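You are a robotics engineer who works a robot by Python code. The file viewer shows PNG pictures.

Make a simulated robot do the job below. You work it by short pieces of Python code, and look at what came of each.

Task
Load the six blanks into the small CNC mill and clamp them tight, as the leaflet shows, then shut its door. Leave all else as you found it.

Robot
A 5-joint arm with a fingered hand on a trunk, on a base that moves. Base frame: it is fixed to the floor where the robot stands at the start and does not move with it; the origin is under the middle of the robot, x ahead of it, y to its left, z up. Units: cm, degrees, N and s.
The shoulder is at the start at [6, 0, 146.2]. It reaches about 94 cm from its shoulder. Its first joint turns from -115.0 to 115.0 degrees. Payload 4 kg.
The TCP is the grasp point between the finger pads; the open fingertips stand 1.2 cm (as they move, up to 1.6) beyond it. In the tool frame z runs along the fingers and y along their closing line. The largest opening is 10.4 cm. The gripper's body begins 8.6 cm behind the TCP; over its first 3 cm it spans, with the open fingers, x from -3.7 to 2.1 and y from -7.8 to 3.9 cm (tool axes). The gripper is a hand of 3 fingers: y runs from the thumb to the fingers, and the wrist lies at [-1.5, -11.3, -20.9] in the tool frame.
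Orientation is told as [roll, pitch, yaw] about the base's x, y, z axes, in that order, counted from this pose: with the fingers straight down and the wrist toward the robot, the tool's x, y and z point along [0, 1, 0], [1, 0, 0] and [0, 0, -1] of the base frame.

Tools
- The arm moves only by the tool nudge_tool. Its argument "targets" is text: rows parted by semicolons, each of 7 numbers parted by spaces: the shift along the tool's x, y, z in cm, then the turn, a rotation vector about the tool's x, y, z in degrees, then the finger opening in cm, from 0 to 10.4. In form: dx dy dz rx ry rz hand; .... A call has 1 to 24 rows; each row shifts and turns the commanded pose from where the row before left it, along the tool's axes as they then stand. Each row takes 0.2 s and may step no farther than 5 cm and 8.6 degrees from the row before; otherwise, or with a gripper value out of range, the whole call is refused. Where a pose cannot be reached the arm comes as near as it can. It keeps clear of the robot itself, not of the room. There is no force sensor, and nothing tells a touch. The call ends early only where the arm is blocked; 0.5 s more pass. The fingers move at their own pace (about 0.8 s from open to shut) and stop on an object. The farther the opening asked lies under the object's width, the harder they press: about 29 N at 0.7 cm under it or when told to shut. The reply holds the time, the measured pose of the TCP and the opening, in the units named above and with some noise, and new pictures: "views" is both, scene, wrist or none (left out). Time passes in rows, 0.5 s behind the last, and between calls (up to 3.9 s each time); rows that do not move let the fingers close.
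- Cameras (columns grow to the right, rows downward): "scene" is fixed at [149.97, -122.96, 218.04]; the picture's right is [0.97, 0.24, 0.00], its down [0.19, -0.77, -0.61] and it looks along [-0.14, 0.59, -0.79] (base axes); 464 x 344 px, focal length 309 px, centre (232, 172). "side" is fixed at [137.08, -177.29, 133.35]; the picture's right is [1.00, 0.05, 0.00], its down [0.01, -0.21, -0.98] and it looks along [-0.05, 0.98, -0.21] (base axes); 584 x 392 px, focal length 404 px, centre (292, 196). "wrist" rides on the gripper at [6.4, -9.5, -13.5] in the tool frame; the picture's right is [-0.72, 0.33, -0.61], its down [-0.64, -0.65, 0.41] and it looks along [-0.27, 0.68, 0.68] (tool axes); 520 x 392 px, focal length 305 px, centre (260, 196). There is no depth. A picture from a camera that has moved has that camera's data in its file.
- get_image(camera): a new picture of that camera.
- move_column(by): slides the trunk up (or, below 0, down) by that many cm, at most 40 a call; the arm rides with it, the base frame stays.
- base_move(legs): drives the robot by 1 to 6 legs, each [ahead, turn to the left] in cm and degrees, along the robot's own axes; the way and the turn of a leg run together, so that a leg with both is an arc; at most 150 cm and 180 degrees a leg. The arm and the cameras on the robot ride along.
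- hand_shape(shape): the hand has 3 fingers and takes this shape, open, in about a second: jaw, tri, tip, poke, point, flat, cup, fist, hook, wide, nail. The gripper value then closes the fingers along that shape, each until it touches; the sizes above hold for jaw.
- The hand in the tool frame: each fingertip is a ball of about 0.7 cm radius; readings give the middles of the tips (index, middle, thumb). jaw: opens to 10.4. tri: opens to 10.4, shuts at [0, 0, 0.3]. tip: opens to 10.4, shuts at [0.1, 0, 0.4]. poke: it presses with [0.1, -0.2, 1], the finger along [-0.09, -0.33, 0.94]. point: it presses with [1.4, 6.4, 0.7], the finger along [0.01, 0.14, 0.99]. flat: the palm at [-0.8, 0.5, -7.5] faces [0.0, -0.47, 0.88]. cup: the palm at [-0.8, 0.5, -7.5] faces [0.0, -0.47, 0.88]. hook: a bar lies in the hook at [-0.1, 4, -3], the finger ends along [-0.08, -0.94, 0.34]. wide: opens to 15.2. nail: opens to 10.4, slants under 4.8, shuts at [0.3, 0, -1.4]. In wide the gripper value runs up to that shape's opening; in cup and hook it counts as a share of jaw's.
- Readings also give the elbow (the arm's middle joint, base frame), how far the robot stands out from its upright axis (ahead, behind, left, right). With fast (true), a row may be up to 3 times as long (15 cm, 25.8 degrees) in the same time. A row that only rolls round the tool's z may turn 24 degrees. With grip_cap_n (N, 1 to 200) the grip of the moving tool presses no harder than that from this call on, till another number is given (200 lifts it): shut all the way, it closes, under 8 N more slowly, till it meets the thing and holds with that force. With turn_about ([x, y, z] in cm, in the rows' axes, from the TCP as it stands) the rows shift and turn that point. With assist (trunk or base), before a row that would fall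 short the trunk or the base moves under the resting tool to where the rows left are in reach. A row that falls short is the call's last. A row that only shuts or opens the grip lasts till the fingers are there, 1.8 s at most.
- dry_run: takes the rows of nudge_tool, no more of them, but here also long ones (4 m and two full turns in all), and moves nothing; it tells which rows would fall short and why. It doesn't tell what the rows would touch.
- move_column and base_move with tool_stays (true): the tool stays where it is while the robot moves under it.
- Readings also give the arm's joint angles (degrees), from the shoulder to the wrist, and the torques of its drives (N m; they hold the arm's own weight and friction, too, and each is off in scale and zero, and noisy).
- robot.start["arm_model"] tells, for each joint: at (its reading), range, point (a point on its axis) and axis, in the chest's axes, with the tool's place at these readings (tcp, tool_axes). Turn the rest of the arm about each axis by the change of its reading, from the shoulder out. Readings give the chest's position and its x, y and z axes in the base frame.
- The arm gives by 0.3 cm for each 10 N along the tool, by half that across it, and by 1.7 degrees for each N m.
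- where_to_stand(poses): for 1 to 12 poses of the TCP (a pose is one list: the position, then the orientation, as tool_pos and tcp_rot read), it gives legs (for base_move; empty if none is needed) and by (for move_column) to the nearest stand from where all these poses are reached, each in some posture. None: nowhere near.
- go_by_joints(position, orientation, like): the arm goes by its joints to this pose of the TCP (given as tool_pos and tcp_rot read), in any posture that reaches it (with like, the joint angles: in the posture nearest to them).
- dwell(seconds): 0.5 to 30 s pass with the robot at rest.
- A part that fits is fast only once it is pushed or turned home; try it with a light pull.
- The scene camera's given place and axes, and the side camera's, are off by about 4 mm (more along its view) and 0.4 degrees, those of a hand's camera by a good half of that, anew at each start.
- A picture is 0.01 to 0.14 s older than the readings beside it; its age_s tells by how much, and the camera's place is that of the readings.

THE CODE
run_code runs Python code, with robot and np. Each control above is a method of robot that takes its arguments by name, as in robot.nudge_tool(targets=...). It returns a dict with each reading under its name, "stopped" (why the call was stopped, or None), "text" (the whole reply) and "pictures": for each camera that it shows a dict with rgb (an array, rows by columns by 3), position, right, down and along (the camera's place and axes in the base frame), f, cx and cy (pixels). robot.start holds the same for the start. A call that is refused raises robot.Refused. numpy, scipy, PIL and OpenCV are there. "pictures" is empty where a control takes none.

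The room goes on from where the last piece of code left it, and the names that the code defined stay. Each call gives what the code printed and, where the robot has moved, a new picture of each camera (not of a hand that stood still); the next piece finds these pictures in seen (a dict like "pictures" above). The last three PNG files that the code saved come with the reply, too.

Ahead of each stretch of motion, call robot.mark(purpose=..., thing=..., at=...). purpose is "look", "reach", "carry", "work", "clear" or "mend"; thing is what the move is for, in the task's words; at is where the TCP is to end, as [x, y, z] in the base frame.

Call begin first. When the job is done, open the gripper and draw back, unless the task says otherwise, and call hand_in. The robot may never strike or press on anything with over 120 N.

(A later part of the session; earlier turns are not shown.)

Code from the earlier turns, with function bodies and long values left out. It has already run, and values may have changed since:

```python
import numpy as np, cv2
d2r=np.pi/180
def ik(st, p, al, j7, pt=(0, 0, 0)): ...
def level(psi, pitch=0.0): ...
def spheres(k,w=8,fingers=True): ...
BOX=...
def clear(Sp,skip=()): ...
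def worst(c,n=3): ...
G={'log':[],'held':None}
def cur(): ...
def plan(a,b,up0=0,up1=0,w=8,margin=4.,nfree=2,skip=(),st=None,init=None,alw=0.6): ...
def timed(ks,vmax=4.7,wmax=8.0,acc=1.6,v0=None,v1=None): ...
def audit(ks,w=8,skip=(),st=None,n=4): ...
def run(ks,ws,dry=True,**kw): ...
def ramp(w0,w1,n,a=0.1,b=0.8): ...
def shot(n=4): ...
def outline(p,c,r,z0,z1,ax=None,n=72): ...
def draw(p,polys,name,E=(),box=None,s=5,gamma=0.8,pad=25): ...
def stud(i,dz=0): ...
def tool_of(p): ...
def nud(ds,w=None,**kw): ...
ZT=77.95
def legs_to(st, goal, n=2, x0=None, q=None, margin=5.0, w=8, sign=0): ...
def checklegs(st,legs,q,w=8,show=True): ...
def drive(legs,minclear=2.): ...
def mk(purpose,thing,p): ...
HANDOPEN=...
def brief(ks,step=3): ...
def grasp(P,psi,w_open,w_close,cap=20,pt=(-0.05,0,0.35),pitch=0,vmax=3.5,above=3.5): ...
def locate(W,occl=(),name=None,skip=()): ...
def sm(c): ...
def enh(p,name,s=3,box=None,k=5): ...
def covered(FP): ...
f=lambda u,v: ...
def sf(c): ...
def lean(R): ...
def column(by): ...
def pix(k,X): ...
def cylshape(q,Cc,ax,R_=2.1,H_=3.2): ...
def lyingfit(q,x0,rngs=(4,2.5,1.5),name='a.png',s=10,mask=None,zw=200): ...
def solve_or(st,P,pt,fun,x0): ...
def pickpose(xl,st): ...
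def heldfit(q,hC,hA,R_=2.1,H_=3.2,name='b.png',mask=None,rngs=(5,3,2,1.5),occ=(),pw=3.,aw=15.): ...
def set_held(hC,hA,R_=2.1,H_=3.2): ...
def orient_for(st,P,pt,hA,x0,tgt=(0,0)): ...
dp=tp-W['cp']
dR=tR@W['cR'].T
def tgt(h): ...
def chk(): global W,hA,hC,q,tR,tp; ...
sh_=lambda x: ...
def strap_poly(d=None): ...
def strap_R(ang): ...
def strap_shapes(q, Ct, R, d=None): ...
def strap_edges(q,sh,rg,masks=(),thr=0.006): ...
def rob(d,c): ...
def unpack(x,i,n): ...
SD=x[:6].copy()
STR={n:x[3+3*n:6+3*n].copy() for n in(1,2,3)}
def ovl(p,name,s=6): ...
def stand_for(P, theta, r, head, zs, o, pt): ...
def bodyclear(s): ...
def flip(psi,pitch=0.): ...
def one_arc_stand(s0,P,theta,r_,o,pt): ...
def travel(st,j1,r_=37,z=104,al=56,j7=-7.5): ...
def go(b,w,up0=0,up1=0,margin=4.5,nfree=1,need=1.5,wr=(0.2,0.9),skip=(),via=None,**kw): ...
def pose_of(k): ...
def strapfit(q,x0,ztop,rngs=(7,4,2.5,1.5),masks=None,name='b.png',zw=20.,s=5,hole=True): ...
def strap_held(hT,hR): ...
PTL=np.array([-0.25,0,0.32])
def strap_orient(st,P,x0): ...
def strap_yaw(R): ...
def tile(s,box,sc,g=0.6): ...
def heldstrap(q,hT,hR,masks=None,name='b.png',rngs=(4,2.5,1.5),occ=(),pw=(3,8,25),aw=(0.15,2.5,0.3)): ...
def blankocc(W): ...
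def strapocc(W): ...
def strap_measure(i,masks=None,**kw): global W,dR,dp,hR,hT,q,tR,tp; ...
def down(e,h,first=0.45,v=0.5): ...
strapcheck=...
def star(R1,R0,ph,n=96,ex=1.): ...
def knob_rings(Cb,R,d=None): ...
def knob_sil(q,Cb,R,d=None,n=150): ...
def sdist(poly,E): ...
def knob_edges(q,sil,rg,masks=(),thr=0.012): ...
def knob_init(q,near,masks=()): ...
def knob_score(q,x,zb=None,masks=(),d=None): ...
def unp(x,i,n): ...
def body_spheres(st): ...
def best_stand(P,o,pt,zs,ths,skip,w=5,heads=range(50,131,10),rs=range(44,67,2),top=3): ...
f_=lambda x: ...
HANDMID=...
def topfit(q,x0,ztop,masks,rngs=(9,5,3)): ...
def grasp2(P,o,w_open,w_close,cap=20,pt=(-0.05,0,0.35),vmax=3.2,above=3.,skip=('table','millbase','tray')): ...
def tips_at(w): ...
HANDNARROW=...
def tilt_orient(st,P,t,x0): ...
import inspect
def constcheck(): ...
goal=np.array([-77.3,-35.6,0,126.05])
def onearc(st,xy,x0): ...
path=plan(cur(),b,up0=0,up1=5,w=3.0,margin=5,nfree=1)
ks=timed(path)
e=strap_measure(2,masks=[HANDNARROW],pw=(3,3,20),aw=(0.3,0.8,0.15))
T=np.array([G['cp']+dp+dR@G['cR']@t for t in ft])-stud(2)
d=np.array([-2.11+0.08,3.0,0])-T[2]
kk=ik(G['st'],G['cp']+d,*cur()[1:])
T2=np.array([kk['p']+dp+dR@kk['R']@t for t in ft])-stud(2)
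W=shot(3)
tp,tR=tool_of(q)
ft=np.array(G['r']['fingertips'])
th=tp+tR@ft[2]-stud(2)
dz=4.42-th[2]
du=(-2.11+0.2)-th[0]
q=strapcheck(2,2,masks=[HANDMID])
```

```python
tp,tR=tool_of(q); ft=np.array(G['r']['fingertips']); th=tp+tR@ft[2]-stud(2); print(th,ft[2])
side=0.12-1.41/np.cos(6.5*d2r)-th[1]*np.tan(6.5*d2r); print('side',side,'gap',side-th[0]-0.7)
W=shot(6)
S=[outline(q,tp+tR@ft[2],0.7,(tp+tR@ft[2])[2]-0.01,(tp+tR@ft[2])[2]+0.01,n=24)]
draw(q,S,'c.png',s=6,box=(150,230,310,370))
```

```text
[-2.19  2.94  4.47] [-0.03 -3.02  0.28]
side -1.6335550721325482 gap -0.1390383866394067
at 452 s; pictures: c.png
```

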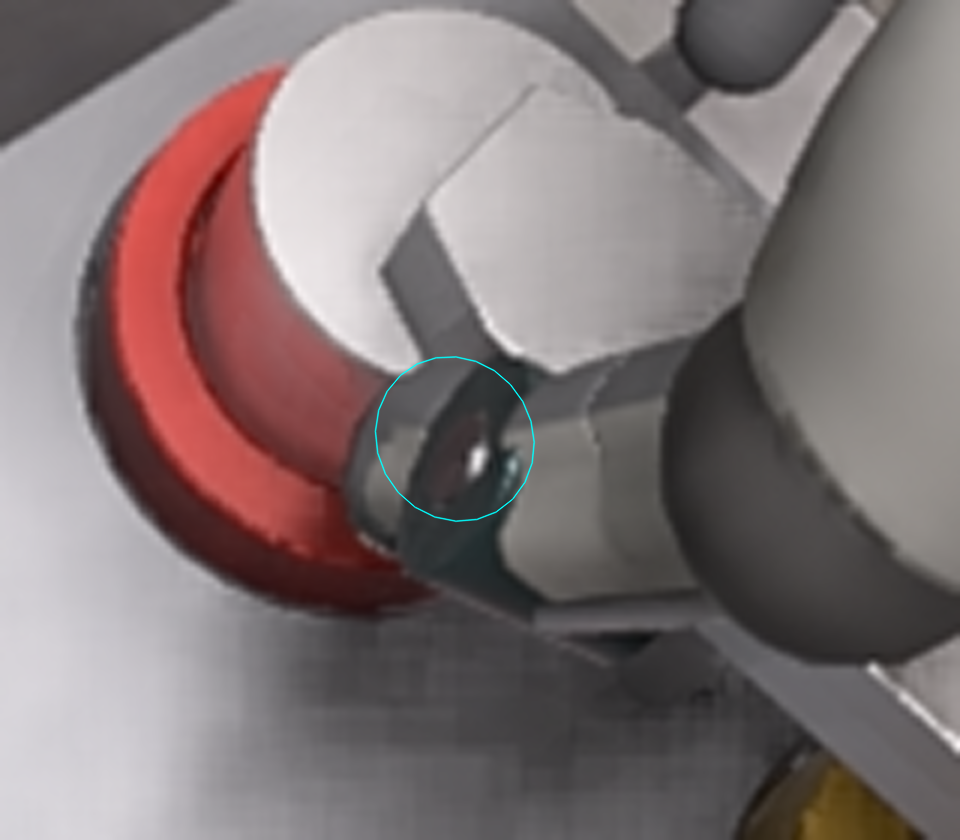

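```python
nud([(0.2,0,0),(0.2,0,0)])
print(G['r']['fingertips'])
q=strapcheck(2,3,masks=[HANDMID])
```

```text
t 453.0 stopped None tcp [-15.07  17.21  97.23] meas-cmd [-0.13  0.18  0.01] rot err [-0.   -0.07  0.06] w 4.2 q [-43.2  66.8  63.2   6.7  26.5] al 46.7 th -48.4 tq [  1.39 -23.04  -7.98  -0.92  -0.11] st [-76.38 -35.99  -1.6  126.03]
[[0.58, 2.8, 0.37], [-1.19, 2.8, 0.5], [0.01, -2.79, 0.25]]
platefit [ 0.11  0.24  0.06  0.01 -0.01 -0.17] n 100 106 rms 0.27
strap [-16.31  13.21   0.51  98.02] [23, 79, 0] 82 rms 0.42
offset [-0.29 -0.12] top over plate 5.612130173367959 yaw vs plate 0.9413995239017837
at 453 s; pictures: scene, wrist, side, b.png
```

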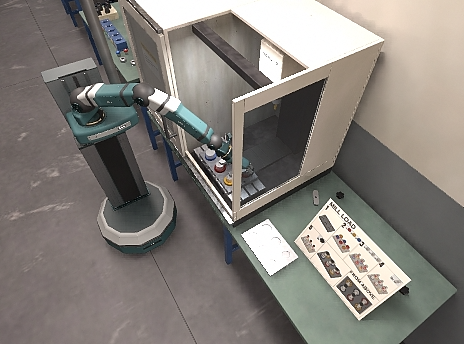

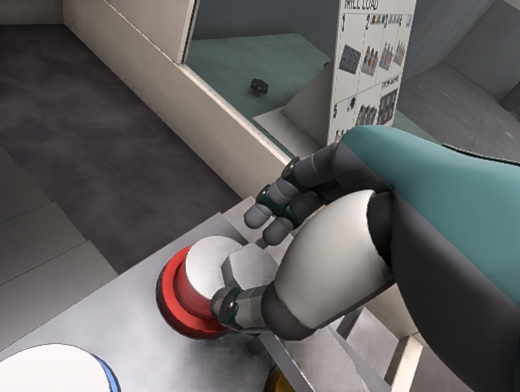

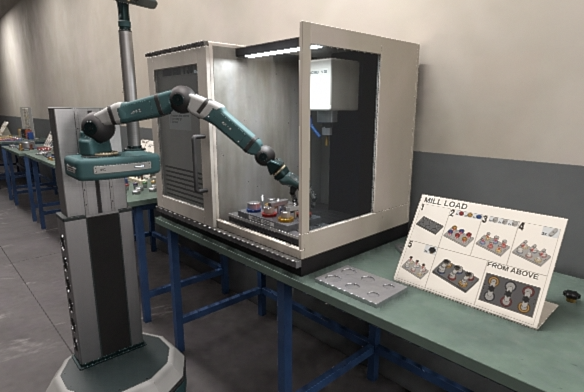

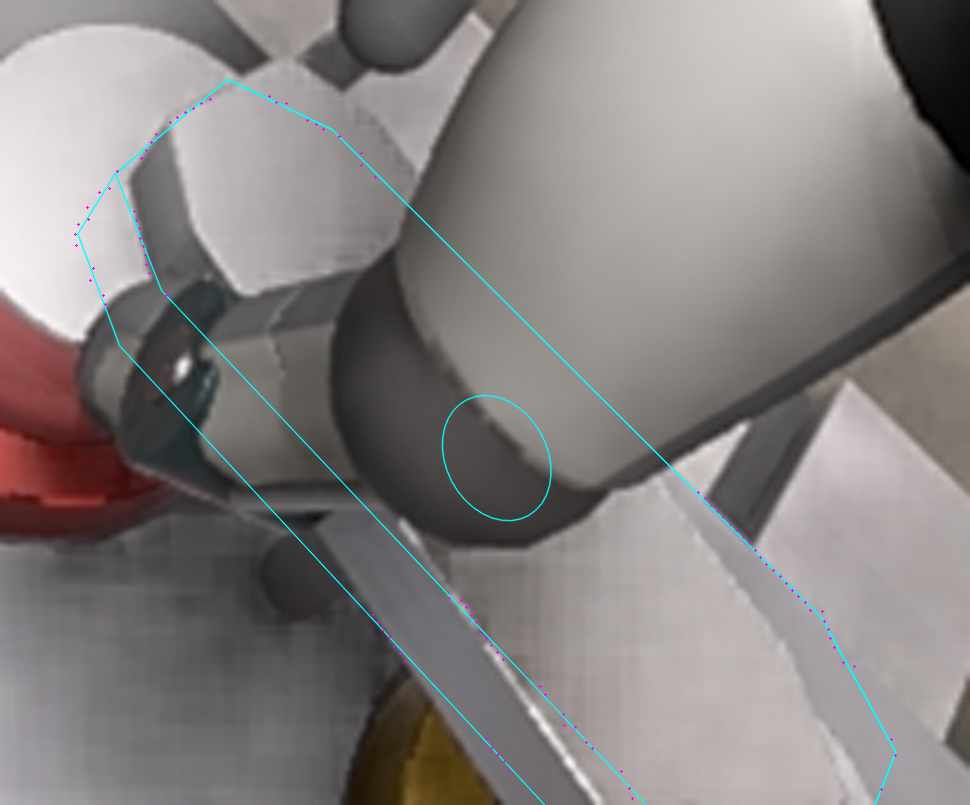

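```python
q=strapcheck(2,-8,masks=[HANDMID]); tp,tR=tool_of(q); ft=np.array(G['r']['fingertips']); print((np.array([tp+tR@t for t in ft])-stud(2)).round(2))
```

```text
platefit [ 0.11  0.23  0.08  0.01  0.01 -0.16] n 107 111 rms 0.26
strap [-15.98  13.28  -9.5   97.61] [44, 115, 0] 158 rms 0.26
offset [ 0.05 -0.05] top over plate 5.1996719032933925 yaw vs plate -9.068987541188903
[[ 3.53  5.57  4.89]
 [ 4.14  4.05  4.23]
 [-1.49  3.05  4.54]]
at 453 s; pictures: b.png
```

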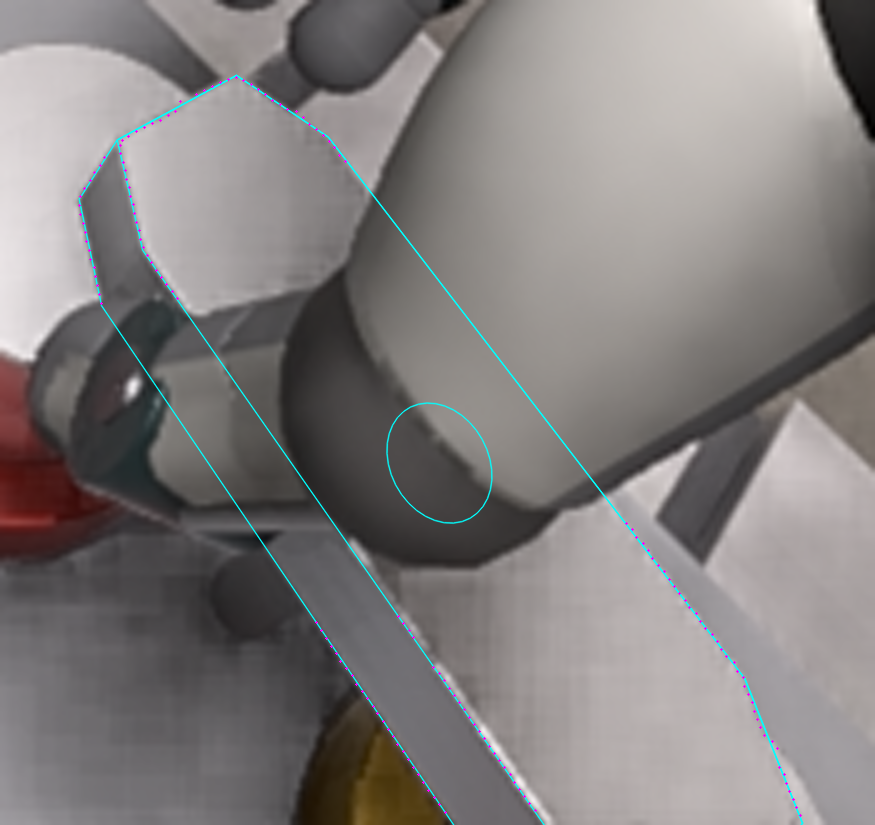

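```python
ix=tp+tR@ft[0]-stud(2); d=np.array([1.95,3.0,4.72])-ix
kk=ik(G['st'],G['cp']+d,*cur()[1:]); ix2=tp+d+(kk['R']@G['cR'].T)@tR@ft[0]-stud(2); d+=np.array([1.95,3.0,4.72])-ix2; print(d)
mk('mend','strap',G['cp']+d)
fr=np.array([[0.28,0.28,0.3],[0.22,0.47,0.5],[0.16,0.25,0.2],[0.18,0,0],[0.16,0,0]])
nud([d*f for f in fr])
q=strapcheck(2,-2,masks=[HANDMID]); tp,tR=tool_of(q); ft=np.array(G['r']['fingertips']); print((np.array([tp+tR@t for t in ft])-stud(2)).round(2),ft)
```

```text
[-1.6  -2.55 -0.18]
t 454.4 stopped None tcp [-16.72  14.58  97.26] meas-cmd [-0.19  0.08  0.21] rot err [ 0.09 -0.04  0.02] w 4.26 q [-42.6  62.   73.4   1.3  26.6] al 46.7 th -49.0 tq [  0.11 -21.86  -6.89  -0.5   -0.02] st [-76.38 -35.98  -1.6  126.04]
platefit [ 0.27  0.25  0.03 -0.01 -0.   -0.19] n 107 118 rms 0.36
strap [-16.05  13.29  -4.05  97.51] [69, 102, 0] 171 rms 0.26
offset [-0.02 -0.05] top over plate 5.099796251016031 yaw vs plate -3.6188878539925047
[[ 2.15  2.97  4.79]
 [ 2.6   1.39  4.16]
 [-3.16  0.5   4.39]] [[ 0.56  2.95  0.41]
 [-1.19  2.8   0.5 ]
 [ 0.04 -2.89  0.34]]
at 454 s; pictures: scene, wrist, side, b.png
```

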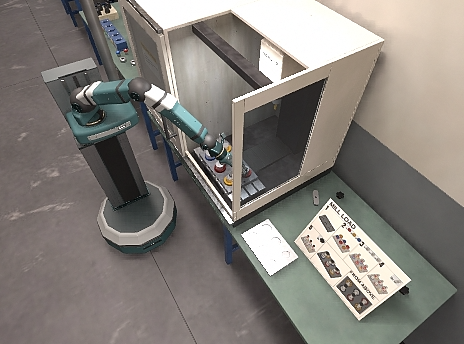

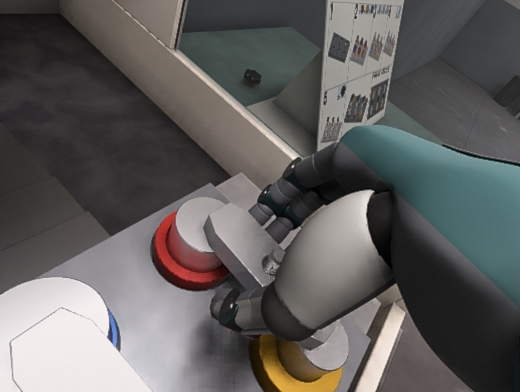

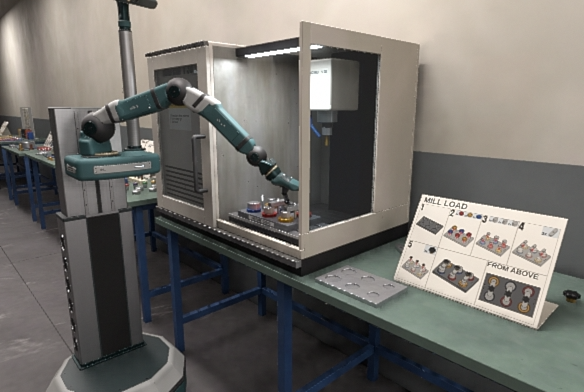

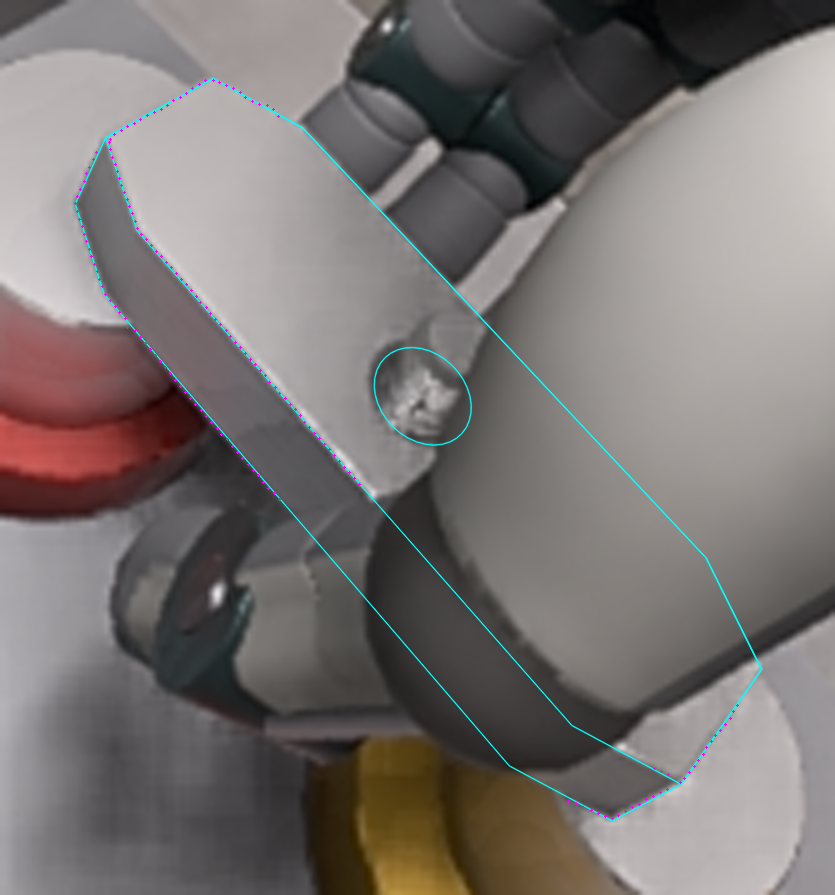

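```python
BOX['s3']=(stud(2)[0]-1.7,stud(2)[0]+1.7,stud(2)[1]-4.65,stud(2)[1]+4.65,96,97.5)
print(STR)
c2=np.array([9.3,46.7]); a0=51.
def dirv(a): return np.array([-np.sin(a*d2r),np.cos(a*d2r)])
def pushpath(c,a0,a1,end,s=3.2,rt=0.62,n=6,piv=4.2):
    # end=+1: far end pushed to the right, end=-1: near end pulled to the left
    pv=c-end*piv*dirv(a0); out=[]
    for a in np.linspace(a0+6,a1,n):
        d=dirv(a); nr=np.array([d[1],-d[0]]); out.append(pv+end*(piv+s)*d-end*(1.41+rt)*nr)
    return np.array(out),pv+end*piv*dirv(a1)
res=[]
for end in (1,-1):
    pp,cf=pushpath(c2,a0,14,end); print(end,pp.round(1).tolist(),cf)
    for us in (22,24,26,28,30):
        s=np.array([us,-8.5,90,126.])
        kg=ik(s,[*cf,ZT+0.84],*level(0,-1),PTL); cg=worst(clear(spheres(kg,10.4),('table','foot')),2)
        print('  stand',us,'th',round(kg['az']-90,1),'D',round(kg['D'],1),kg['ok'],cg,bodyclear(s)[:2])
```

```text
{1: array([12.28, 33.2 , 32.65]), 2: array([ 9.39, 46.5 , 50.95]), 3: array([21.14, 46.48, 91.11])}
1 [[5.3, 46.4], [5.7, 47.5], [6.3, 48.4], [7.0, 49.3], [7.8, 50.1], [8.8, 50.7]] [11.55 48.13]
  stand 22 th 10.3 D 47.8 True [('k1', 2.0, 48), ('leaf', 2.0, 18)] ('rwall', 2.3)
  stand 24 th 12.4 D 48.1 True [('leaf', 1.5, 18), ('k1', 2.2, 48)] ('rwall', 4.3)
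  stand 26 th 14.6 D 48.6 True [('leaf', 1.0, 18), ('k1', 2.3, 48)] ('table', 6.2)
  stand 28 th 16.6 D 49.1 True [('leaf', 0.6, 18), ('k1', 2.5, 48)] ('table', 6.2)
  stand 30 th 18.7 D 49.6 True [('leaf', 0.1, 18), ('k1', 2.7, 48)] ('table', 6.2)
-1 [[13.3, 47.0], [12.9, 45.9], [12.3, 45.0], [11.6, 44.1], [10.8, 43.3], [9.8, 42.7]] [ 7.05 45.27]
  stand 22 th 15.9 D 46.4 True [('rwall2', 0.2, 31), ('rwall', 0.7, 31)] ('rwall', 2.3)
  stand 24 th 18.1 D 46.9 True [('rwall2', 0.7, 31), ('rwall', 1.1, 31)] ('rwall', 4.3)
  stand 26 th 20.2 D 47.5 True [('rwall2', 1.1, 31), ('rwall', 1.5, 31)] ('table', 6.2)
  stand 28 th 22.3 D 48.2 True [('rwall2', 1.5, 31), ('rwall', 1.9, 31)] ('table', 6.2)
  stand 30 th 24.3 D 48.9 True [('rwall2', 1.3, 40), ('rwall', 1.8, 40)] ('table', 6.2)
at 454 s; pictures: none, as the robot has not moved
```

```python
for end in (-1,1):
  pp,cf=pushpath(c2,a0,14,end)
  for us in (26,30):
    s=np.array([us,-8.,90,126.]); res=[]
    for al in range(36,91,6):
      for j7 in range(-90,91,10):
        for w in (0.5,5,10.4):
          tp_=tips_at(w)
          for ti in range(3):
            k=ik(s,[*pp[0],ZT+0.9],al,j7,tp_[ti])
            if not k['ok']: continue
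            zz=np.array([(k['R']@(t-tp_[ti]))[2] for t in tp_])
            if zz.min()<-0.05: continue
            m=9
            for p_ in (pp[0],pp[-1]):
                k=ik(s,[*p_,ZT+0.9],al,j7,tp_[ti]); S=spheres(k,w); c=worst(clear(S,('table','foot')),1)[0]
                if c[1]<m: m=c[1]; cc=c
                if (S[:,2]-S[:,3]).min()<ZT+0.05: m=-9
            res.append((round(m,1),al,j7,w,ti,cc,zz.round(1).tolist()))
    res.sort(key=lambda t:-t[0]); print(end,us)
    for r_ in res[:5]: print('   ',r_)
    near=[r_ for r_ in res if abs(r_[2])<=30 and r_[1]<=60]
    for r_ in near[:3]: print('  n',r_)
    for psi in (0,-8):
        kg=ik(s,[*cf,ZT+0.84],*level(psi,-1),PTL); print('   grasp',psi,np.round(level(psi,-1),1),round(kg['az']-90,1),worst(clear(spheres(kg,10.4),('table','foot')),3))
```

```text
-1 26
    (5.0, 84, -30, 10.4, 0, ('k1', 5.0, 50), [0.0, 0.1, 6.3])
    (5.0, 84, -20, 10.4, 0, ('leaf', 5.0, 19), [0.0, 0.1, 6.2])
    (4.8, 84, -40, 10.4, 0, ('rwall2', 4.8, 21), [0.0, 0.1, 6.4])
    (4.6, 90, -30, 10.4, 0, ('k1', 4.6, 50), [0.0, 0.0, 7.2])
    (4.5, 90, -20, 10.4, 0, ('k1', 4.5, 50), [0.0, 0.0, 7.2])
  n (1.5, 48, -20, 5, 2, ('leaf', 1.5, 18), [0.1, 0.5, 0.0])
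  n (1.3, 60, -30, 0.5, 0, ('leaf', 1.3, 19), [0.0, 0.4, 0.6])
  n (1.1, 36, -30, 5, 2, ('rwall2', 1.1, 40), [1.0, 1.7, 0.0])
   grasp 0 [52. -0.] 20.4 [('rwall2', 1.1, 31), ('rwall', 1.6, 31), ('millbase', 2.4, 40)]
   grasp -8 [51.6 10. ] 19.7 [('rwall2', 0.9, 31), ('rwall', 1.4, 31), ('millbase', 3.7, 40)]
-1 30
    (5.1, 84, -30, 10.4, 0, ('k1', 5.1, 50), [0.0, 0.1, 6.3])
    (4.9, 84, -20, 10.4, 0, ('leaf', 4.9, 19), [0.0, 0.1, 6.2])
    (4.7, 84, -40, 10.4, 0, ('rwall2', 4.7, 21), [0.0, 0.1, 6.4])
    (4.7, 90, -30, 10.4, 0, ('k1', 4.7, 50), [0.0, 0.0, 7.2])
    (4.6, 84, -10, 10.4, 0, ('leaf', 4.6, 19), [0.0, 0.0, 6.2])
  n (0.7, 42, -30, 5, 2, ('rwall2', 0.7, 40), [0.4, 1.1, 0.0])
  n (0.6, 48, -20, 5, 2, ('leaf', 0.6, 18), [0.1, 0.5, 0.0])
  n (0.6, 60, -30, 0.5, 0, ('leaf', 0.6, 19), [0.0, 0.4, 0.6])
   grasp 0 [52. -0.] 24.5 [('rwall2', 1.3, 40), ('rwall', 1.8, 40), ('millbase', 2.0, 40)]
   grasp -8 [51.6 10. ] 23.8 [('rwall2', 1.7, 31), ('rwall', 2.1, 31), ('leaf', 3.1, 18)]
1 26
    (2.1, 60, -10, 10.4, 0, ('rwall2', 2.1, 40), [0.0, 0.1, 1.6])
    (2.1, 66, 90, 0.5, 1, ('rwall2', 2.1, 57), [0.7, 0.0, 1.6])
    (1.9, 54, -10, 5, 0, ('rwall2', 1.9, 40), [0.0, 0.2, 0.3])
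    (1.9, 60, 90, 0.5, 1, ('leaf', 1.9, 18), [0.9, 0.0, 1.6])
    (1.9, 66, -10, 10.4, 0, ('rwall2', 1.9, 40), [0.0, 0.1, 2.8])
  n (2.1, 60, -10, 10.4, 0, ('rwall2', 2.1, 40), [0.0, 0.1, 1.6])
  n (1.9, 54, -10, 5, 0, ('rwall2', 1.9, 40), [0.0, 0.2, 0.3])
  n (1.7, 60, -20, 10.4, 0, ('rwall2', 1.7, 40), [0.0, 0.3, 1.9])
   grasp 0 [52. -0.] 14.7 [('leaf', 1.0, 18), ('k1', 2.3, 48), ('rwall2', 4.5, 31)]
   grasp -8 [51.6 10. ] 14.0 [('leaf', 0.5, 18), ('k1', 1.4, 48), ('rwall2', 4.4, 31)]
1 30
    (2.1, 66, 90, 0.5, 1, ('rwall2', 2.1, 55), [0.7, 0.0, 1.6])
    (1.9, 66, -10, 10.4, 0, ('rwall2', 1.9, 40), [0.0, 0.1, 2.8])
    (1.9, 66, 0, 10.4, 0, ('rwall2', 1.9, 31), [0.0, 0.0, 2.7])
    (1.7, 72, -10, 10.4, 0, ('rwall2', 1.7, 40), [0.0, 0.1, 4.0])
    (1.6, 60, -10, 5, 0, ('rwall2', 1.6, 44), [0.0, 0.1, 0.9])
  n (1.6, 60, -10, 5, 0, ('rwall2', 1.6, 44), [0.0, 0.1, 0.9])
  n (1.5, 60, -30, 10.4, 0, ('rwall2', 1.5, 40), [0.0, 0.4, 2.3])
  n (1.5, 60, -20, 10.4, 0, ('leaf', 1.5, 19), [0.0, 0.3, 1.9])
   grasp 0 [52. -0.] 18.9 [('leaf', 0.1, 18), ('k1', 2.7, 48), ('rwall2', 5.3, 31)]
   grasp -8 [51.6 10. ] 18.2 [('leaf', -0.5, 18), ('k1', 1.7, 48), ('rwall2', 5.1, 31)]
at 454 s; pictures: none, as the robot has not moved
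```

```python
st=G['st']; b=travel(st,-14,39,115,84,-55)
p0,al,j7=cur()
a1=(p0+[0.35,0,0.15],al,j7); a2=(p0+[0.4,-0.2,3.2],al,j7)
path=plan(a2,b,up0=3,up1=0,w=5,margin=5,nfree=1)
ks0=[ik(st,*a1),ik(st,p0+[0.45,0,1.2],al,j7),ik(st,*a2)]
ks=timed(path,v0=2.5); print(len(ks),audit(ks,6))
mk('clear','strap',b[0])
run(ks0+ks,[4.2]*3+list(ramp(4.2,8,len(ks),0.3,0.9)))
goal=np.array([30,-8,90,126.05])
for n in (2,3):
    legs=legs_to(G['st'],goal,n=n,q=G['q'],margin=9,sign=1); checklegs(G['st'],legs,G['q'])
```

```text
Traceback (most recent call last):
  File "code213", line 4, in <module>
    path=plan(a2,b,up0=3,up1=0,w=5,margin=5,nfree=1)
TypeError: cyl() takes 4 positional arguments but 13 were given
at 454 s; pictures: none, as the robot has not moved
```

```python
def trav(j1=-14,r=39,z=115,al=84,j7=-55,st=None):
    k=travel(G['st'] if st is None else st,j1,r,z,al,j7); return (k['p'],al,j7)
st=G['st']; b=trav()
p0,al,j7=cur()
a1=(p0+[0.35,0,0.15],al,j7); a2=(p0+[0.4,-0.2,3.2],al,j7)
path=plan(a2,b,up0=3,up1=0,w=5,margin=5,nfree=1)
ks0=[ik(st,*a1),ik(st,p0+[0.45,0,1.2],al,j7),ik(st,*a2)]
ks=timed(path,v0=2.5); m=audit(ks,6); assert m>2
mk('clear','strap',b[0])
run(ks0+ks,[4.2]*3+list(ramp(4.2,8,len(ks),0.3,0.9)))
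goal=np.array([30,-8,90,126.05])
for n in (2,3):
    legs=legs_to(G['st'],goal,n=n,q=G['q'],margin=9,sign=1); checklegs(G['st'],legs,G['q'])
```

```text
rows 13 ok True lim 28.1 Dmax 59.2 self 18.0 [('stud3', (3.3, 0, 35)), ('s3', (3.5, 0, 45)), ('bBR', (5.0, 0, 35)), ('bFR', (5.0, 0, 55))]
t 458.2 stopped None tcp [-32.38 -27.71 114.93] meas-cmd [-0.09  0.07 -0.07] rot err [-0.11  0.22  0.02] w 8.04 q [-16.7  10.7 119.3  44.1 -55.2] al 84.1 th -74.9 tq [  0.65 -12.27  -6.6   -0.07  -0.04] st [-76.38 -35.98  -1.6  126.04]
legs [[69.7, -4.9], [55.8, 96.5]] end [ 30.    -8.    89.97 126.04] shoulder [ 30.    -2.   126.04] body (5.7, 'table', [30.0, -8.0, 90.0, 126.0]) arm (6.4, 'leaf', 45, [30.0, -13.0, 82.0, 126.0])
legs [[30.2, -4.7], [59.4, 24.1], [32.0, 72.2]] end [ 30.    -8.    89.98 126.04] shoulder [ 30.    -2.   126.04] body (5.7, 'table', [30.0, -8.0, 90.0, 126.0]) arm (6.3, 'leaf', 35, [30.0, -11.0, 84.0, 126.0])
at 458 s; pictures: scene, wrist, side
```

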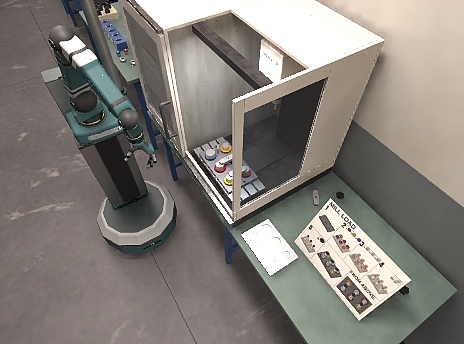

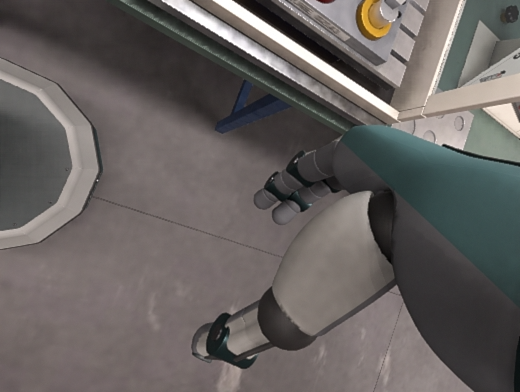

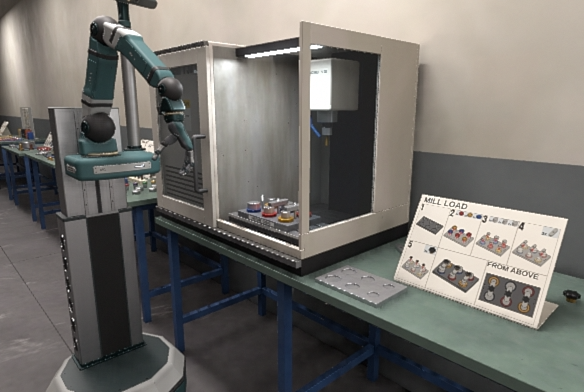

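```python
legs=legs_to(G['st'],goal,n=2,q=G['q'],margin=9,sign=1)
mk('reach','strap',[7.5,45.4,ZT+0.84])
drive([legs[0],[legs[1][0]*0.5,legs[1][1]*0.5]])
legs=onearc(G['st'],goal[:2],[28,48]); checklegs(G['st'],legs,G['q'])
```

```text
legs [[69.7, -4.9], [27.9, 48.2]] end [ 18.91 -32.72  41.72 126.04] shoulder [ 23.39 -28.73 126.04] body (8.6, 'handle', [-68.0, -36.0, -2.0, 126.0]) arm (18.9, 'handle', 31, [-76.0, -36.0, -2.0, 126.0])
t 464.2 stopped None tcp [ 45.77   3.75 114.97] meas-cmd [0. 0. 0.] rot err [0. 0. 0.] w 8.04 q [-16.7  10.7 119.4  43.9 -55.2] al 84.0 th -32.1 tq [  0.18 -12.3   -6.67  -0.16  -0.06] st [ 18.91 -31.86  41.2  125.97]
legs [[27.1, 47.8]] end [ 30.    -7.99  89.   125.97] shoulder [ 30.1   -1.99 125.97] body (5.5, 'table', [30.0, -8.0, 89.0, 126.0]) arm (6.2, 'leaf', 35, [30.0, -11.0, 83.0, 126.0])
at 464 s; pictures: scene, wrist, side
```

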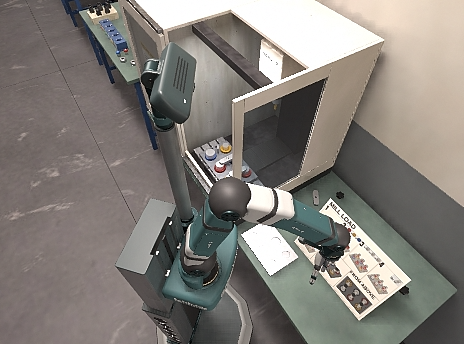

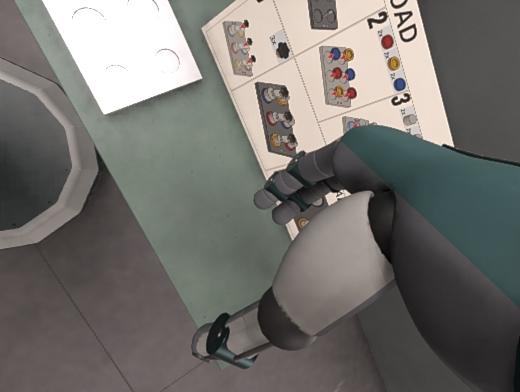

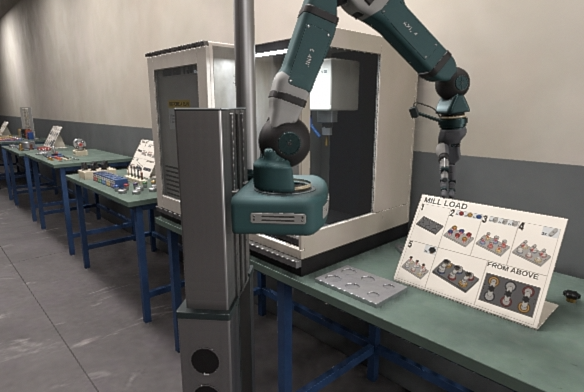

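```python
drive(legs)
st=G['st']
pp,cf=pushpath(np.array([9.39,46.5]),51,21,-1); print(pp.round(1),cf)
o=(84,-25); w=8.; ti=tips_at(w)
k=ik(st,[*pp[0],ZT+5.0],*o,ti[0]); print(k['p'],k['az']-90,k['D'],worst(clear(spheres(k,w),('table','foot')),3))
print([ (k['R']@(t-ti[0])).round(1) for t in ti])
path=plan(cur(),(k['p'],*o),up0=0,up1=8,w=w,margin=5,nfree=1); ks=timed(path); audit(ks,w)
```

```text
legs [[27.1, 47.8]] end [ 30.    -7.99  89.   125.97] shoulder [ 30.1   -1.99 125.97] body (5.5, 'table', [30.0, -8.0, 89.0, 126.0]) arm (6.2, 'leaf', 35, [30.0, -11.0, 83.0, 126.0])
t 467.1 stopped None tcp [ 21.65  35.94 114.95] meas-cmd [0. 0. 0.] rot err [0. 0. 0.] w 8.04 q [-16.7  10.6 119.5  43.9 -55.2] al 84.0 th 16.0 tq [  0.61 -12.14  -6.67  -0.08  -0.03] st [ 30.17  -7.81  89.3  125.96]
[[13.4 46.8]
 [13.1 45.9]
 [12.6 45.1]
 [12.1 44.3]
 [11.4 43.6]
 [10.7 43. ]] [ 7.63 45.22]
[16.33 44.3  85.76] 16.940728059517653 52.15776265779794 [('k1', 7.1, 48), ('leaf', 7.4, 19), ('rwall2', 8.5, 21)]
[array([0., 0., 0.]), array([1.3, 1.1, 0.1]), array([ 5.6, -5.7,  5. ])]
rows 10 ok True lim 29.8 Dmax 52.2 self 22.0 [('table', (4.3, 9, 35)), ('leaf', (5.0, 3, 55)), ('k1', (7.1, 9, 48)), ('rwall2', (8.5, 8, 21))]
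at 467 s; pictures: scene, wrist, side
```

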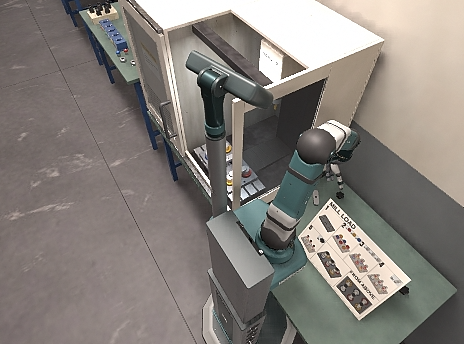

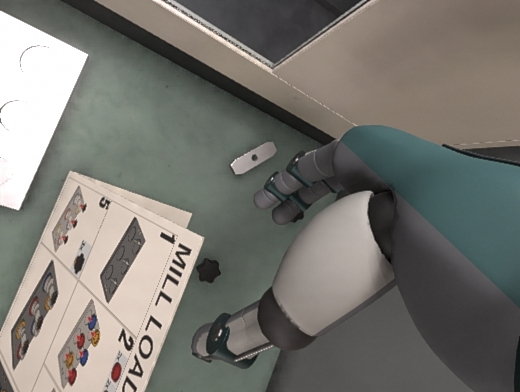

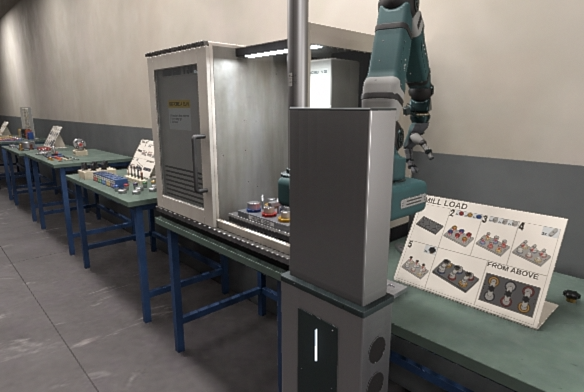

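```python
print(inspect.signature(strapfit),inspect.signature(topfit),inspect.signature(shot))
W=shot(6)
x=strapfit(W,[9.39,46.5,51],ZT+SD[4],masks=[],hole=True,zw=50,rngs=(6,4,3,2,1.5)); print(x)
```

```text
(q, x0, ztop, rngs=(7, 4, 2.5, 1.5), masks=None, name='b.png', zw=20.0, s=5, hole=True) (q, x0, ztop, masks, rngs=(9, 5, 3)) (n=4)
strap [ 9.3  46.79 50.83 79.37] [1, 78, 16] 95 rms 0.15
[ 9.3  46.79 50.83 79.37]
at 467 s; pictures: b.png
```

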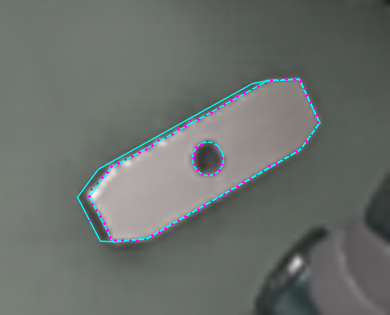

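```python
c2=x[:2].copy(); a0=x[2]
pp,cf=pushpath(c2,a0+2,20,-1,n=7); 
k=ik(st,[*pp[0],ZT+1.0],*o,ti[0])
path=plan(cur(),(k['p'],*o),up0=0,up1=10,w=w,margin=5,nfree=1,skip=('table',)); ks=timed(path,v1=0.6)
kp=[ik(st,[*p_,ZT+1.0],*o,ti[0]) for p_ in pp[1:]]; kp.append(kp[-1])
m=audit(ks+kp,w,skip=('table',)); assert m>3
brief(ks,1)
mk('reach','strap',k['p']); run(ks,w)
mk('work','strap',kp[-1]['p']); run(kp,w)
W=shot(6); x=strapfit(W,[*cf,22],ZT+SD[4],masks=[HANDOPEN],hole=True,zw=50,rngs=(12,8,4,3,2,1.5)); print(x,cf)
```

```text
rows 18 ok True lim 29.8 Dmax 53.9 self 19.7 [('k1', (4.6, 10, 50)), ('leaf', (4.9, 3, 55)), ('rwall2', (5.3, 17, 21)), ('rwall', (5.7, 16, 21))]
[[21, 37, 114, 84, -16], [21, 39, 112, 84, -16], [20, 42, 108, 85, -16], [19, 44, 104, 85, -16], [18, 45, 100, 85, -16], [18, 45, 95, 84, -17], [17, 45, 91, 84, -17], [16, 45, 87, 84, -17], [16, 45, 84, 84, -18], [16, 45, 82, 84, -18], [16, 45, 82, 84, -18]]
t 469.7 stopped None tcp [16.18 44.83 81.76] meas-cmd [-0.05  0.12  0.  ] rot err [-0.17 -0.07  0.13] w 8.04 q [-17.7  65.7  90.8  17.6 -25.1] al 84.1 th 17.0 tq [  0.14 -20.37  -3.84  -0.24  -0.03] st [ 30.18  -7.81  89.3  125.96]
t 471.4 stopped None tcp [13.44 40.81 81.83] meas-cmd [-0.04  0.02  0.07] rot err [ 0.11  0.07 -0.24] w 7.9 q [-22.5  63.4  97.6  12.8 -24.7] al 83.8 th 21.8 tq [ -0.23 -19.03  -4.2   -0.16   0.  ] st [ 30.18  -7.81  89.3  125.96]
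strap [ 7.22 45.37 18.53 79.37] [19, 65, 8] 67 rms 0.40
[ 7.22 45.37 18.53 79.37] [ 7.39 45.38]
at 472 s; pictures: scene, wrist, side, b.png
```

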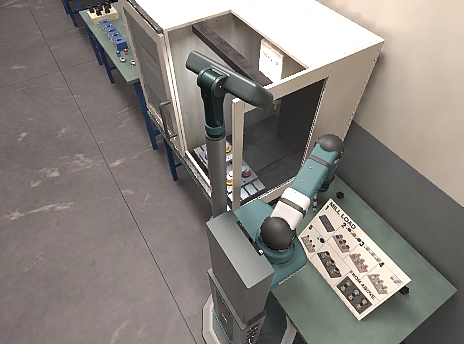

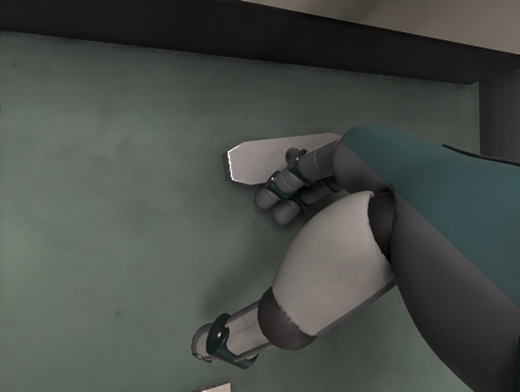

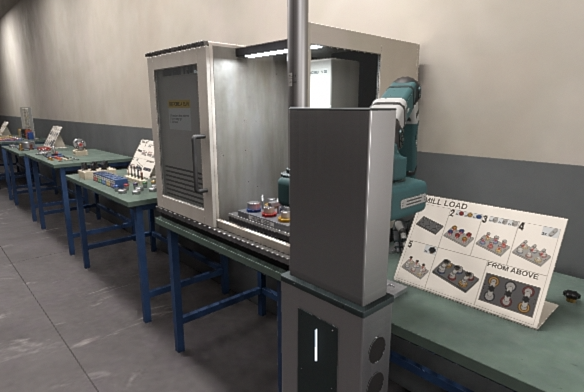

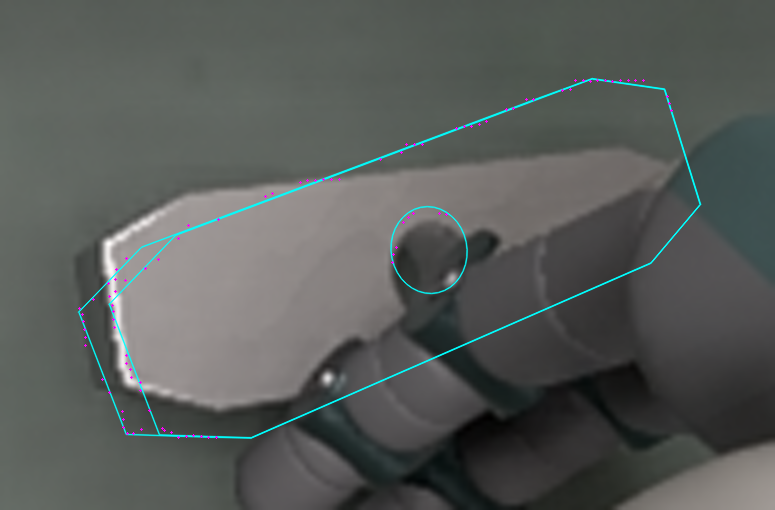

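```python
HAND8=np.array([[520,120],[352,122],[334,140],[308,152],[292,148],[281,168],[268,176],[252,196],[256,210],[272,226],[296,226],[270,290],[215,312],[190,335],[195,362],[250,372],[270,392],[520,392]],float)
print(type(HANDOPEN),np.shape(HANDOPEN))
x=strapfit(W,[7.3,45.3,4],ZT+SD[4],masks=[HAND8],hole=False,zw=50,rngs=(8,4,3,2,1.5)); print(x)
for psi in (-25,-22,-19,-16,-12):
    kg=ik(st,[*x[:2],ZT+0.84],*level(psi,-1),PTL); print('   grasp',psi,np.round(level(psi,-1),1),round(kg['az']-90,1),round(kg['az']-90+psi,1),round(lean(kg['R']),1) if False else kg['R'][2,0].round(2),worst(clear(spheres(kg,10.4),('table','foot')),3))
```

```text
<class 'numpy.ndarray'> (16, 2)
strap [ 7.52 45.35  5.65 79.37] [24, 114, 0] 138 rms 0.19
[ 7.52 45.35  5.65 79.37]
   grasp -25 [47.3 31.9] 22.4 -2.6 0.36 [('leaf', 1.3, 19), ('rwall2', 2.7, 31), ('rwall', 3.2, 31)]
   grasp -22 [48.5 28. ] 22.6 0.6 0.31 [('leaf', 1.6, 18), ('rwall2', 2.5, 31), ('rwall', 3.0, 31)]
   grasp -19 [49.4 24.1] 22.8 3.8 0.27 [('leaf', 1.8, 18), ('rwall2', 2.3, 31), ('rwall', 2.8, 31)]
   grasp -16 [50.2 20.2] 23.0 7.0 0.22 [('leaf', 2.0, 18), ('rwall2', 2.2, 31), ('rwall', 2.7, 31)]
   grasp -12 [51.  15.1] 23.3 11.3 0.16 [('rwall2', 2.1, 31), ('leaf', 2.3, 18), ('rwall', 2.6, 31)]
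at 472 s; pictures: b.png
```

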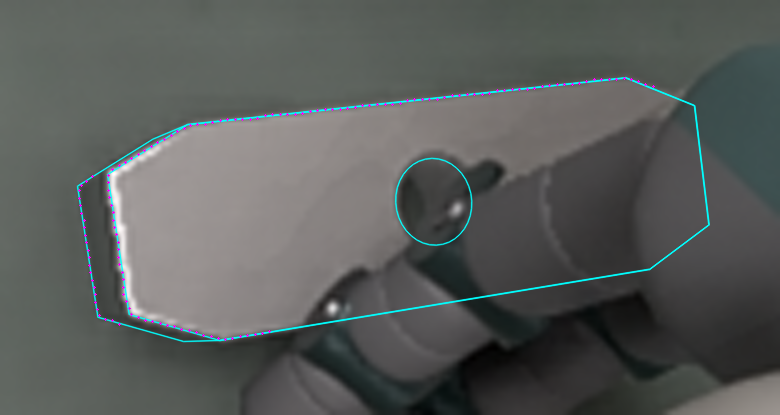

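```python
xs=x.copy(); psi=-17.2; og=level(psi,-1)
kg=ik(st,[*xs[:2],ZT+0.92],*og,PTL); print('dir',np.degrees(np.arctan2(-kg['R'][0,1],kg['R'][1,1])))
for w_ in (10.4,8.9): print((np.array([kg['p']+kg['R']@t for t in tips_at(w_)])-[*xs[:2],ZT]).round(2))
kh=ik(st,[*xs[:2],ZT+3.6],*og,PTL)
p0,al,j7=cur(); a2=(p0+[0.7,0.3,2.6],al,j7)
path=plan(a2,(kh['p'],*og),up0=2,up1=1,w=10.4,margin=2.6,nfree=1,skip=('table','foot'))
ks=[ik(st,p0+[0.4,0.15,0.4],al,j7),ik(st,p0+[0.6,0.25,1.4],al,j7)]+timed(path,v0=1.5); m=audit(ks,10.4,skip=('table','foot')); brief(ks,1)
print([round((spheres(k,10.4)[:,2]-spheres(k,10.4)[:,3]).min()-ZT,1) for k in ks])
```

```text
dir 5.746069364452531
[[-1.43  5.78  1.17]
 [ 0.24  5.96  0.76]
 [ 0.35 -5.89  0.9 ]]
[[-1.35  5.04  1.15]
 [ 0.31  5.21  0.74]
 [ 0.28 -5.15  0.91]]
rows 12 ok True lim 37.3 Dmax 51.1 self 16.2 [('rwall2', (2.2, 11, 31)), ('leaf', (2.2, 11, 19)), ('rwall', (2.7, 11, 31)), ('millbase', (5.2, 11, 35))]
[[14, 41, 82, 84, -22], [14, 41, 83, 84, -21], [14, 41, 85, 82, -21], [13, 42, 84, 79, -22], [12, 43, 84, 74, -22], [11, 43, 83, 70, -22], [10, 44, 83, 65, -23], [9, 44, 83, 60, -23], [8, 45, 82, 56, -23], [8, 45, 82, 53, -23], [7, 45, 82, 51, -24], [7, 45, 82, 50, -24]]
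[np.float64(0.1), np.float64(1.1), np.float64(2.8), np.float64(2.8), np.float64(2.7), np.float64(2.6), np.float64(2.7), np.float64(2.7), np.float64(2.8), np.float64(2.9), np.float64(3.0), np.float64(2.8)]
at 472 s; pictures: none, as the robot has not moved
```

```python
mk('reach','strap',kg['p'])
run(ks,ramp(G['w'],10.4,len(ks),0.25,0.8))
W=shot(6); x=strapfit(W,xs[:3],ZT+SD[4],masks=[HANDOPEN],hole=True,zw=3,rngs=(8,4,3,2,1.5)); tp,tR=tool_of(W); print(tp-G['cp'],G['r']['fingertips'])
```

```text
t 474.5 stopped None tcp [ 7.26 45.45 81.96] meas-cmd [-0.09  0.13  0.04] rot err [0.   0.   0.05] w 9.61 q [-23.7  65.6 109.3 -35.1  21.7] al 49.8 th 23.0 tq [  0.3  -19.31  -2.8   -0.8   -0.06] st [ 30.18  -7.81  89.3  125.96]
strap [ 7.61 45.05  5.62 79.31] [33, 143, 33] 200 rms 0.29
[-0.1  -0.14  0.05] [[0.79, 5.78, 0.31], [-1.09, 5.9, 0.42], [-0.1, -6.08, 0.08]]
at 477 s; pictures: scene, wrist, side, b.png
```

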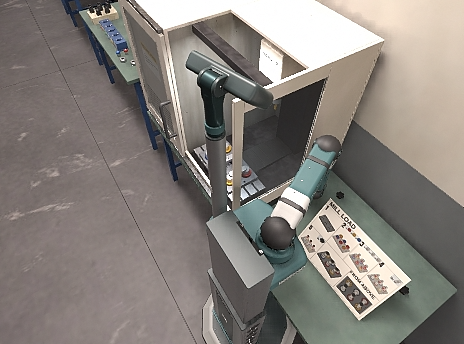

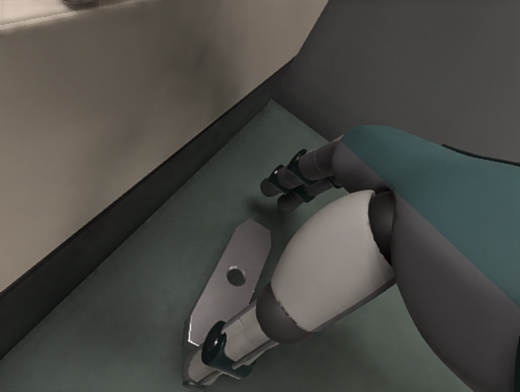

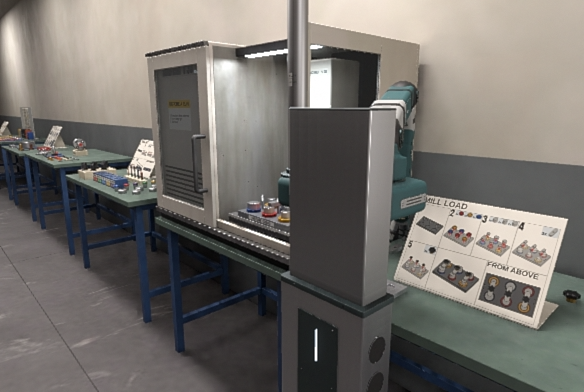

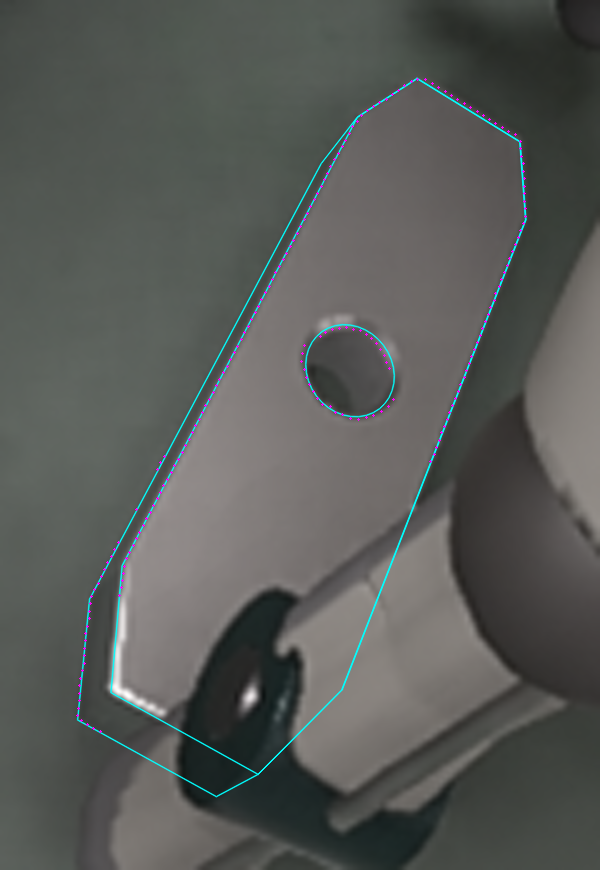

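```python
dp=tp-G['cp']; P=np.array([x[0]-dp[0],x[1]-dp[1]+0.05,ZT+0.87])
grasp(P,psi,10.4,7.6,cap=22,pt=PTL,pitch=-1,above=1.5)
print(G['r']['fingertips'])
W=shot(6); tp,tR=tool_of(W)
hT=tR.T@(np.array([x[0],x[1],ZT+SD[4]])-tp); hR=tR.T@strap_R(x[2]) if len(inspect.signature(strap_R).parameters)==1 else None
print(hT,hR); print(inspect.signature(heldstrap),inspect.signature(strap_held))
hT,hR=heldstrap(W,hT,hR,masks=[HANDOPEN],pw=(3,3,20),aw=(0.3,0.8,0.15))
```

```text
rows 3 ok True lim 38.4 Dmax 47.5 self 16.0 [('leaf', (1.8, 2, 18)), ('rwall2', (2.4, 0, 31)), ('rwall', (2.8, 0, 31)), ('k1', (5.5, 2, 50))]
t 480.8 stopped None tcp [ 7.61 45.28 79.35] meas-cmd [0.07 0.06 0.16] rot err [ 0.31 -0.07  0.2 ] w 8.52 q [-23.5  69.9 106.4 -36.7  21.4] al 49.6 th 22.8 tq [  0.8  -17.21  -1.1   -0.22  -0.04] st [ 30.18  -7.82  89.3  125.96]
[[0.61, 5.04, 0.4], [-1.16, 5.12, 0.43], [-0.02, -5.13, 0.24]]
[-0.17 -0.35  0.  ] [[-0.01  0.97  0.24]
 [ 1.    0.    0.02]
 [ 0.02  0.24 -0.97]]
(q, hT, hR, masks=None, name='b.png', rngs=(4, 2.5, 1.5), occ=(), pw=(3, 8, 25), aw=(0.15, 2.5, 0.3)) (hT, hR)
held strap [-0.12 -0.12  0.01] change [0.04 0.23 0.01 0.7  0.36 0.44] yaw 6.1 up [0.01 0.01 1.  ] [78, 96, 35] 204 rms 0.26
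at 481 s; pictures: scene, wrist, side, b.png
```

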